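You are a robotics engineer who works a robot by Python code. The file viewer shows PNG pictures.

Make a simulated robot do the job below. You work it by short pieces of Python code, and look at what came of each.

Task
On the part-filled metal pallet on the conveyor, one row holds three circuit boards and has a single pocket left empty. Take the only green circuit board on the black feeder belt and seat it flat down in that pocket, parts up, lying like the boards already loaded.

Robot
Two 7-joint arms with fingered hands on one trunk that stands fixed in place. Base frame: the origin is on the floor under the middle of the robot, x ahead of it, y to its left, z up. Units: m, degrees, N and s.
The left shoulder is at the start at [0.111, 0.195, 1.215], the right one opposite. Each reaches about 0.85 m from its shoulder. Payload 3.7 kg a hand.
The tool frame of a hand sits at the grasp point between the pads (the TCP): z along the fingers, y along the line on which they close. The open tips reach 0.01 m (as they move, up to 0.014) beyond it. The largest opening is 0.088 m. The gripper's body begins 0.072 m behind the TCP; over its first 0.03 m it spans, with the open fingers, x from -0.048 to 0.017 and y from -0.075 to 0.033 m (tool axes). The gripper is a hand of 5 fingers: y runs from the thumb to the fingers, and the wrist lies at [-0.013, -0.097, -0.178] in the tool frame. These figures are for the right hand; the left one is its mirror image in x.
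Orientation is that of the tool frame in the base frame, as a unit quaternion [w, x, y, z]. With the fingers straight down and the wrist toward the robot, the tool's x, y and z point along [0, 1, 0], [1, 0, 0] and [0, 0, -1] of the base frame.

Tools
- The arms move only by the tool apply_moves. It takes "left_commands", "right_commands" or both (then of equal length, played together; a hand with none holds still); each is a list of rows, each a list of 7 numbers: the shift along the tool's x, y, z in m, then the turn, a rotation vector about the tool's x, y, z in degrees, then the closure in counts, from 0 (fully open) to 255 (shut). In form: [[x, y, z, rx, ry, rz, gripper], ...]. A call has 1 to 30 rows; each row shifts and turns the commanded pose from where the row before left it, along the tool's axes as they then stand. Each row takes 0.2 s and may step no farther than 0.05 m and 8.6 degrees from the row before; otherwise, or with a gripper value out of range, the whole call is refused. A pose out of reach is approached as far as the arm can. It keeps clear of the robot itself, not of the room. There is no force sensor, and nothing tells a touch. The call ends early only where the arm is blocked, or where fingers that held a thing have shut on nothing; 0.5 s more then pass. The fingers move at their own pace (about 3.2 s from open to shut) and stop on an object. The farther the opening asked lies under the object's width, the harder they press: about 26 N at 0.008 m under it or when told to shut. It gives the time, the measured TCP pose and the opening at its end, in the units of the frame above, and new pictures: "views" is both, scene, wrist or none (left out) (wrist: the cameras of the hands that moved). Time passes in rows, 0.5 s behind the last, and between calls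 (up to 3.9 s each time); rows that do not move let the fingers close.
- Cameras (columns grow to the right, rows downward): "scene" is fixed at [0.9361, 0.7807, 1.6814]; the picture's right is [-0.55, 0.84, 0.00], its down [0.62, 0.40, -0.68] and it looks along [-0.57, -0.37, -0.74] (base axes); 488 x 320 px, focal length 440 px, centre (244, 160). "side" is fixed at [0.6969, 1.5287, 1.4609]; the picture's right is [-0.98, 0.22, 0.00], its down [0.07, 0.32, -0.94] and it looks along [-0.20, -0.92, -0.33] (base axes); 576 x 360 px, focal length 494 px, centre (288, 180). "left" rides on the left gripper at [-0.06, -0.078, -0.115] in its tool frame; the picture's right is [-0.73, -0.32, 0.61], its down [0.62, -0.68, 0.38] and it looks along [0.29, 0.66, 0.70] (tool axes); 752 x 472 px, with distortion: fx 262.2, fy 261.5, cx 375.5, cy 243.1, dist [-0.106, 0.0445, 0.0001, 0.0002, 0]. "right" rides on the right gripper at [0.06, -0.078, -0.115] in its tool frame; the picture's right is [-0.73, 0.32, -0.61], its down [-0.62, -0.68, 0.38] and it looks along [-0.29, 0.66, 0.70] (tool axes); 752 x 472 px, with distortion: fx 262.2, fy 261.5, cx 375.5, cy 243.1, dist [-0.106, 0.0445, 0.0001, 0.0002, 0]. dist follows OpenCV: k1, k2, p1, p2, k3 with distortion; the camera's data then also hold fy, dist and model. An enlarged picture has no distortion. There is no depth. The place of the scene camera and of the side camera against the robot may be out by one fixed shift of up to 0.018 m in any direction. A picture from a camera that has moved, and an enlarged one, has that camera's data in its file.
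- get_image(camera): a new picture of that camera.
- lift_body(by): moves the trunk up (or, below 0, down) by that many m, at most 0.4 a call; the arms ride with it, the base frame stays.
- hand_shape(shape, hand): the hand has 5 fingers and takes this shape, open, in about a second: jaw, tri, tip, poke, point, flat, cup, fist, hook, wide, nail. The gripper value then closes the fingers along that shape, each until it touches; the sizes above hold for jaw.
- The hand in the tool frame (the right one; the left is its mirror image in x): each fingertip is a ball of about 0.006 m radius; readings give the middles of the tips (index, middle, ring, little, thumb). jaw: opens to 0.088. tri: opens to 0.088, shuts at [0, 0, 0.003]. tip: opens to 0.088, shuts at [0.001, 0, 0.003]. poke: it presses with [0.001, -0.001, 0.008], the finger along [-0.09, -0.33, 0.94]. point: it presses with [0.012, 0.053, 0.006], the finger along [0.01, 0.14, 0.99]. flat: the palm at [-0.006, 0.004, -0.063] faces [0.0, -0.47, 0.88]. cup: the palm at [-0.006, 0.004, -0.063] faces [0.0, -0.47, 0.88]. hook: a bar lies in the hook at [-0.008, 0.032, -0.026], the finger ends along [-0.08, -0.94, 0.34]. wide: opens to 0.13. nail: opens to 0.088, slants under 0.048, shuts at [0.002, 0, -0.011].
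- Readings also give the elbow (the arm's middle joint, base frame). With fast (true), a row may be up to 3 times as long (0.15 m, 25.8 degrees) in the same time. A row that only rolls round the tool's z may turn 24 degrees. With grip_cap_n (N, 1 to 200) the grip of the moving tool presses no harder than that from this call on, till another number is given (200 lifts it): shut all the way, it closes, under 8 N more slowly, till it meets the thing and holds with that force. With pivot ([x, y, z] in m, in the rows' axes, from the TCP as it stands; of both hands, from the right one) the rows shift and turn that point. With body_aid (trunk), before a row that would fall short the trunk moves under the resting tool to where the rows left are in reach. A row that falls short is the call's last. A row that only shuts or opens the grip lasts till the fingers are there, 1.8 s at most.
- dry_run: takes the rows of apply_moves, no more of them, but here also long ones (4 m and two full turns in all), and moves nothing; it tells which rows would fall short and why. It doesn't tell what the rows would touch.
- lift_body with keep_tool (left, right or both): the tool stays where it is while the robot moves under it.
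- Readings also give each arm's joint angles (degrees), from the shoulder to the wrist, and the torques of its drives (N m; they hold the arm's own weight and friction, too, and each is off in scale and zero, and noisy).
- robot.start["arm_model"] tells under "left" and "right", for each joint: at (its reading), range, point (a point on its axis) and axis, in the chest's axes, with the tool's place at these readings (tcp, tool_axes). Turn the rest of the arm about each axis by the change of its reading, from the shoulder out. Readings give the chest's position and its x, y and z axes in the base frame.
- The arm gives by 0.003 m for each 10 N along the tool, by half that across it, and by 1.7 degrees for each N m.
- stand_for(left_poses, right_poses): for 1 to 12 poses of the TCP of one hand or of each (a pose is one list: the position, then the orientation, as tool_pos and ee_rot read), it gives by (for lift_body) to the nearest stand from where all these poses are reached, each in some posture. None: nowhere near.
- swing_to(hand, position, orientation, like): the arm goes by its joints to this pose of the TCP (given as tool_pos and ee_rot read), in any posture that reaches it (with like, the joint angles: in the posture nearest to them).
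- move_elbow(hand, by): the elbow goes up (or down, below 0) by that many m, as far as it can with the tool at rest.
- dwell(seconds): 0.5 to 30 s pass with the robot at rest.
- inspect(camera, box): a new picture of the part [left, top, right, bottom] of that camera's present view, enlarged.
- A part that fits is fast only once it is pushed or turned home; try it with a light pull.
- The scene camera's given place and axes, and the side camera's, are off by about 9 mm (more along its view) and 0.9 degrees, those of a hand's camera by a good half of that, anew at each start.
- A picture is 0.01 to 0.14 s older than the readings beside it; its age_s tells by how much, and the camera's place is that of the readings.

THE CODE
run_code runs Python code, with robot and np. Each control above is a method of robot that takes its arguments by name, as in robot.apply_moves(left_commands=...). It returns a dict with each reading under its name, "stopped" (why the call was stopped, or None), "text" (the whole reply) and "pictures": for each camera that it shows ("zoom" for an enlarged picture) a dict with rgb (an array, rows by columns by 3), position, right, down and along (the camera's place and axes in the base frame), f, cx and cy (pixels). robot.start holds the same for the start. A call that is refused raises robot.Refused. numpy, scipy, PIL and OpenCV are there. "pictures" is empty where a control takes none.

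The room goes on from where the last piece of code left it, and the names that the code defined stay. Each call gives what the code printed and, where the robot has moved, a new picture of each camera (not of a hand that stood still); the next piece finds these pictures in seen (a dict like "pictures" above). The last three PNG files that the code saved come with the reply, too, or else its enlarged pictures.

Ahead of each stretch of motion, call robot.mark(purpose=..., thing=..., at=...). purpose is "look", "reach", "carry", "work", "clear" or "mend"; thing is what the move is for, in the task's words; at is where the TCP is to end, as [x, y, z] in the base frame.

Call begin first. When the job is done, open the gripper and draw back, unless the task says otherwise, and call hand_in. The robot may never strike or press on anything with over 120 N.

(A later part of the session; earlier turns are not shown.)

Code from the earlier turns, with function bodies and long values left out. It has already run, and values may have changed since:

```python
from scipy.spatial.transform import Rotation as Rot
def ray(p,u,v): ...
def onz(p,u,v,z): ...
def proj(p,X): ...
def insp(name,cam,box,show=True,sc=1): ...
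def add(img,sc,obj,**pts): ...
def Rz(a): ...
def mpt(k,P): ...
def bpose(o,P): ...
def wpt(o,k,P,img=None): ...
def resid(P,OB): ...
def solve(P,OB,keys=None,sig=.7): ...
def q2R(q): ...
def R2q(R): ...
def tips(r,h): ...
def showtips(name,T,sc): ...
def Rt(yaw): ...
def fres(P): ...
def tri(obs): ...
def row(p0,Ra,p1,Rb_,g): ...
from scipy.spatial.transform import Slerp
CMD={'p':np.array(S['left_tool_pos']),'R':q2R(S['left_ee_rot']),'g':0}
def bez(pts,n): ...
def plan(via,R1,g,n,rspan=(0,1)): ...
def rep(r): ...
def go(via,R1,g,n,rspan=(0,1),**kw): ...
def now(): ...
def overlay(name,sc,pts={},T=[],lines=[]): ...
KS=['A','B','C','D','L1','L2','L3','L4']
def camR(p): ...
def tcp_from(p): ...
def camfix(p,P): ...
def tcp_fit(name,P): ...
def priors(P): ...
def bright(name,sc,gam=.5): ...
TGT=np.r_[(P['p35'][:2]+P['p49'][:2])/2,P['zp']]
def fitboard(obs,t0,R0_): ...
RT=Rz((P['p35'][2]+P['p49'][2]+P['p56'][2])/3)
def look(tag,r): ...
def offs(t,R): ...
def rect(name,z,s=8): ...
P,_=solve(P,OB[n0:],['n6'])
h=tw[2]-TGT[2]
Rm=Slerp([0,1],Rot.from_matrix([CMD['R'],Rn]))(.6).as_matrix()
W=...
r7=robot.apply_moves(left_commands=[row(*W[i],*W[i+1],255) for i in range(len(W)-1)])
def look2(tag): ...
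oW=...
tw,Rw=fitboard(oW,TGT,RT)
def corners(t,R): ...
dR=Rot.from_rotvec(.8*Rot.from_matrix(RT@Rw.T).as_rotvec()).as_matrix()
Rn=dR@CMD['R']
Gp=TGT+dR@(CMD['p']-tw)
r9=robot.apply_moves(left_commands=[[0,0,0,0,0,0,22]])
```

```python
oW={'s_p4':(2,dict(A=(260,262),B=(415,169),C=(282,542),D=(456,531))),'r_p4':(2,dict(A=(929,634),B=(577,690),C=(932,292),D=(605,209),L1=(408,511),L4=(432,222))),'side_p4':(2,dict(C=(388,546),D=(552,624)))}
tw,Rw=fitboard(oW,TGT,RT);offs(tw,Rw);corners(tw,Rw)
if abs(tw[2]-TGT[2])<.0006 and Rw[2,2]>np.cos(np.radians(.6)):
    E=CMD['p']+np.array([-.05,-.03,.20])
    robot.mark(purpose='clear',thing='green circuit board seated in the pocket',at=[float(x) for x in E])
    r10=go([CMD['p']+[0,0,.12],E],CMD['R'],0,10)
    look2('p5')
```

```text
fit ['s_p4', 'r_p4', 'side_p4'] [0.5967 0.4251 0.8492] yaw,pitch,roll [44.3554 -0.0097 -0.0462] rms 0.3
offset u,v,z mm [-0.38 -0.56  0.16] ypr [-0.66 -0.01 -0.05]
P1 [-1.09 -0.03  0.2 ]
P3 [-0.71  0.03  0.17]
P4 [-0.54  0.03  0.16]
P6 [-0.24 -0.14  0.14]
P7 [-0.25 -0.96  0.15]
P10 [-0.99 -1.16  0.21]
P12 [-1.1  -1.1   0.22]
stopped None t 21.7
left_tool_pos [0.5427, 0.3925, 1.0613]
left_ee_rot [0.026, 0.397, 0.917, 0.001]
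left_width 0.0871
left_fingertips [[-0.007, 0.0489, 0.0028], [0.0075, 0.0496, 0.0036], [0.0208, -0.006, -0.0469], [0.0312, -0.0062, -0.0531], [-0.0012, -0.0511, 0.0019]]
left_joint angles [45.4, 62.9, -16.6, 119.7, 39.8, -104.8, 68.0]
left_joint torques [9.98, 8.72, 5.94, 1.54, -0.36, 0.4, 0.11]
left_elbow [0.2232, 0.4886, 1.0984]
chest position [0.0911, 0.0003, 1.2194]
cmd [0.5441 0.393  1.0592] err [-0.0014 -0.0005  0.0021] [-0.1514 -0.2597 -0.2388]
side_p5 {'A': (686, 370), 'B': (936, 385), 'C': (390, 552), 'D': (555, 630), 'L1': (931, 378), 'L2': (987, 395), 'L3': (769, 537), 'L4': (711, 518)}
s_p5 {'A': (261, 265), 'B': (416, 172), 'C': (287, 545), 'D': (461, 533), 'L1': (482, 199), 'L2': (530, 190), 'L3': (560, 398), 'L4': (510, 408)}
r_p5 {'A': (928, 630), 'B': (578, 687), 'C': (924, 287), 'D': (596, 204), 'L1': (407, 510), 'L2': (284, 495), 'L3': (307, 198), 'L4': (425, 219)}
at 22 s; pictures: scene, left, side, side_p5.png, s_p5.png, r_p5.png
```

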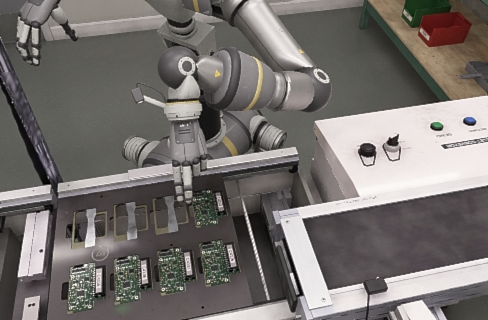

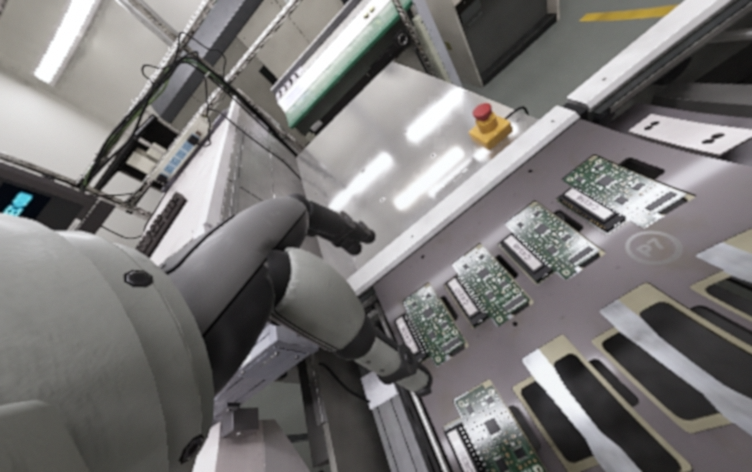

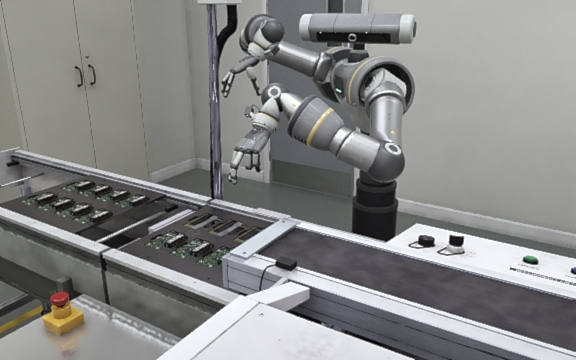

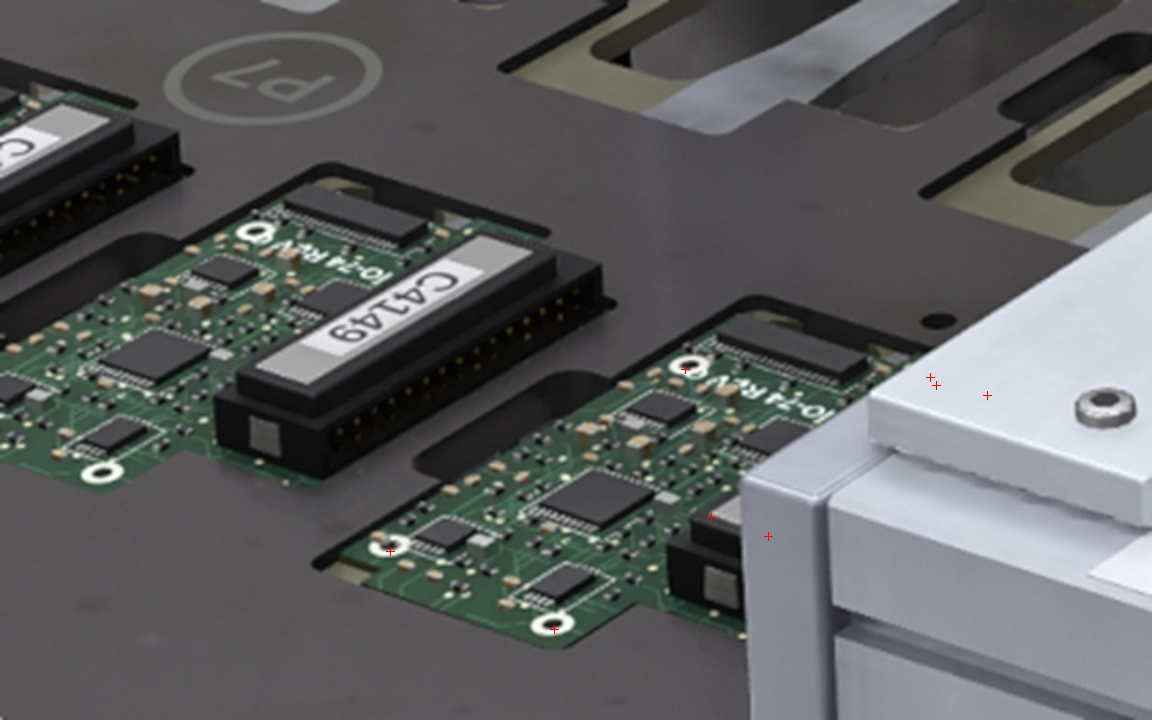

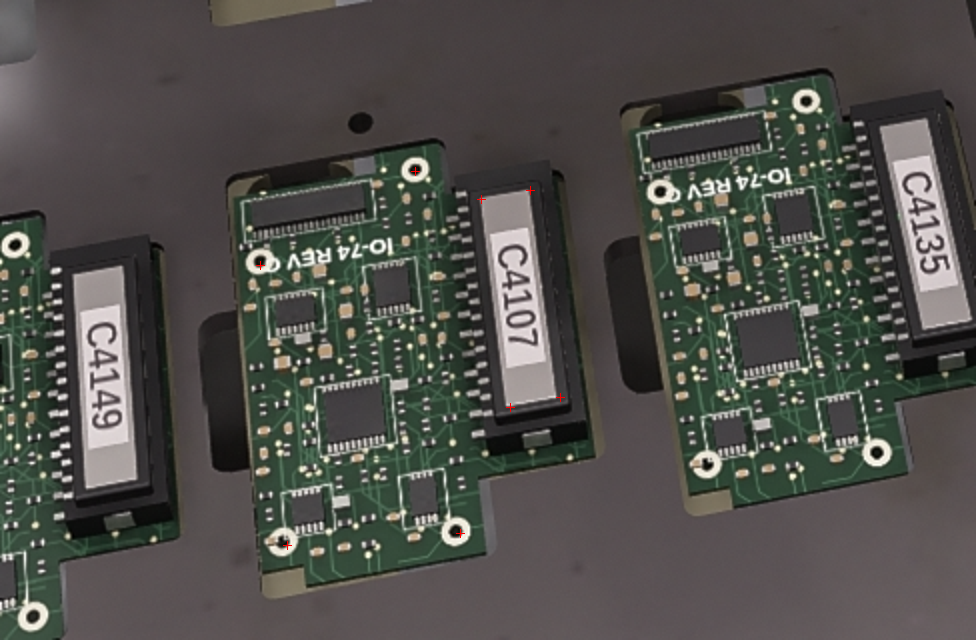

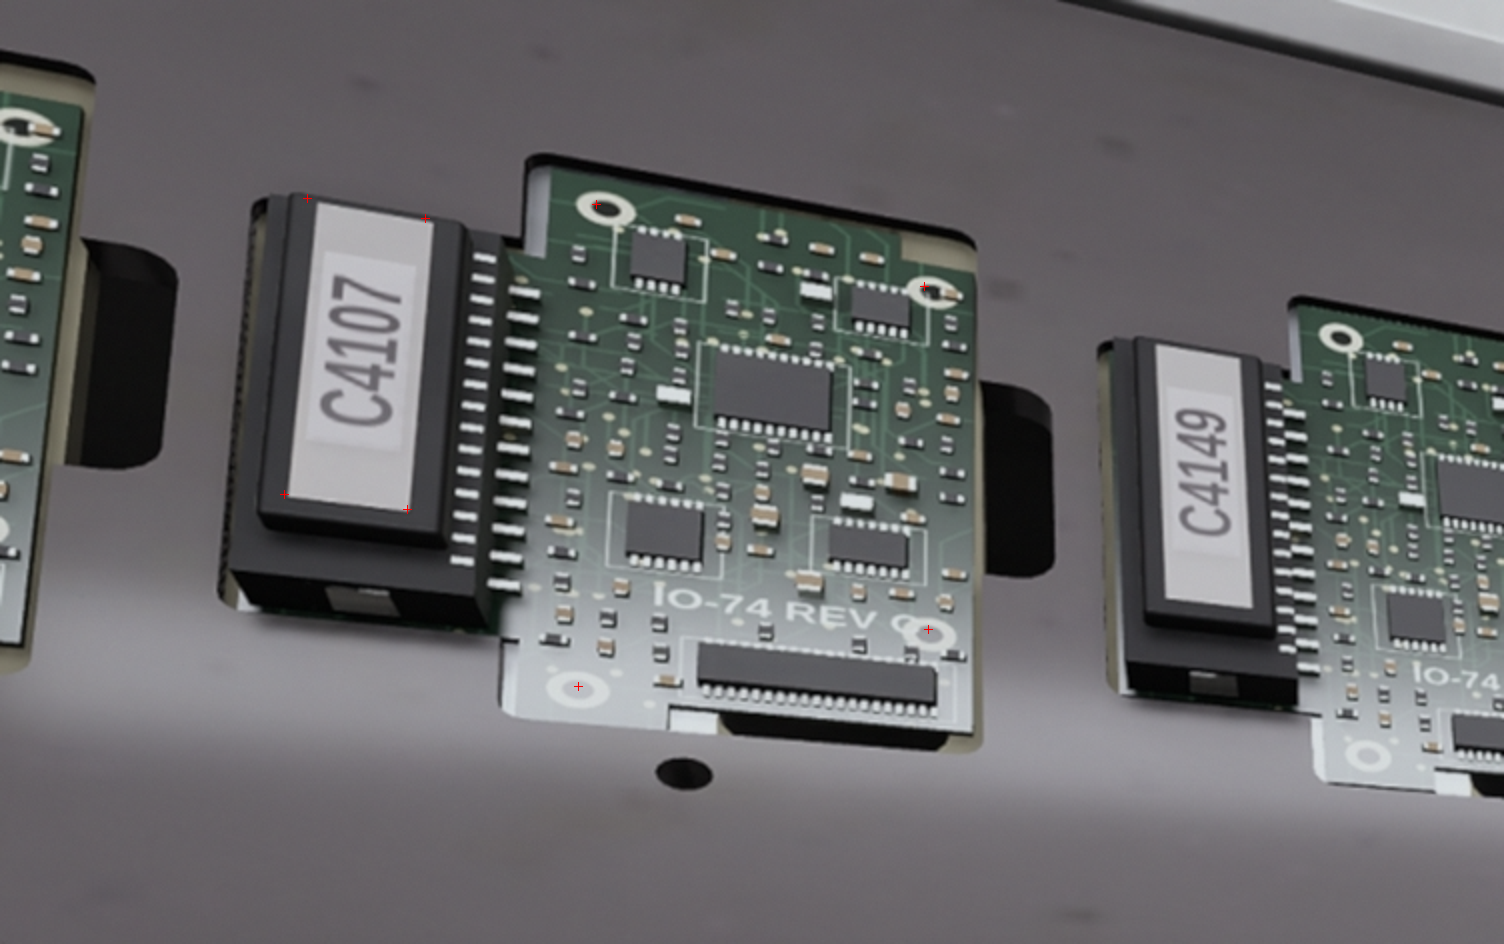

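Request:
hand_in()

```text
Handed in.
```

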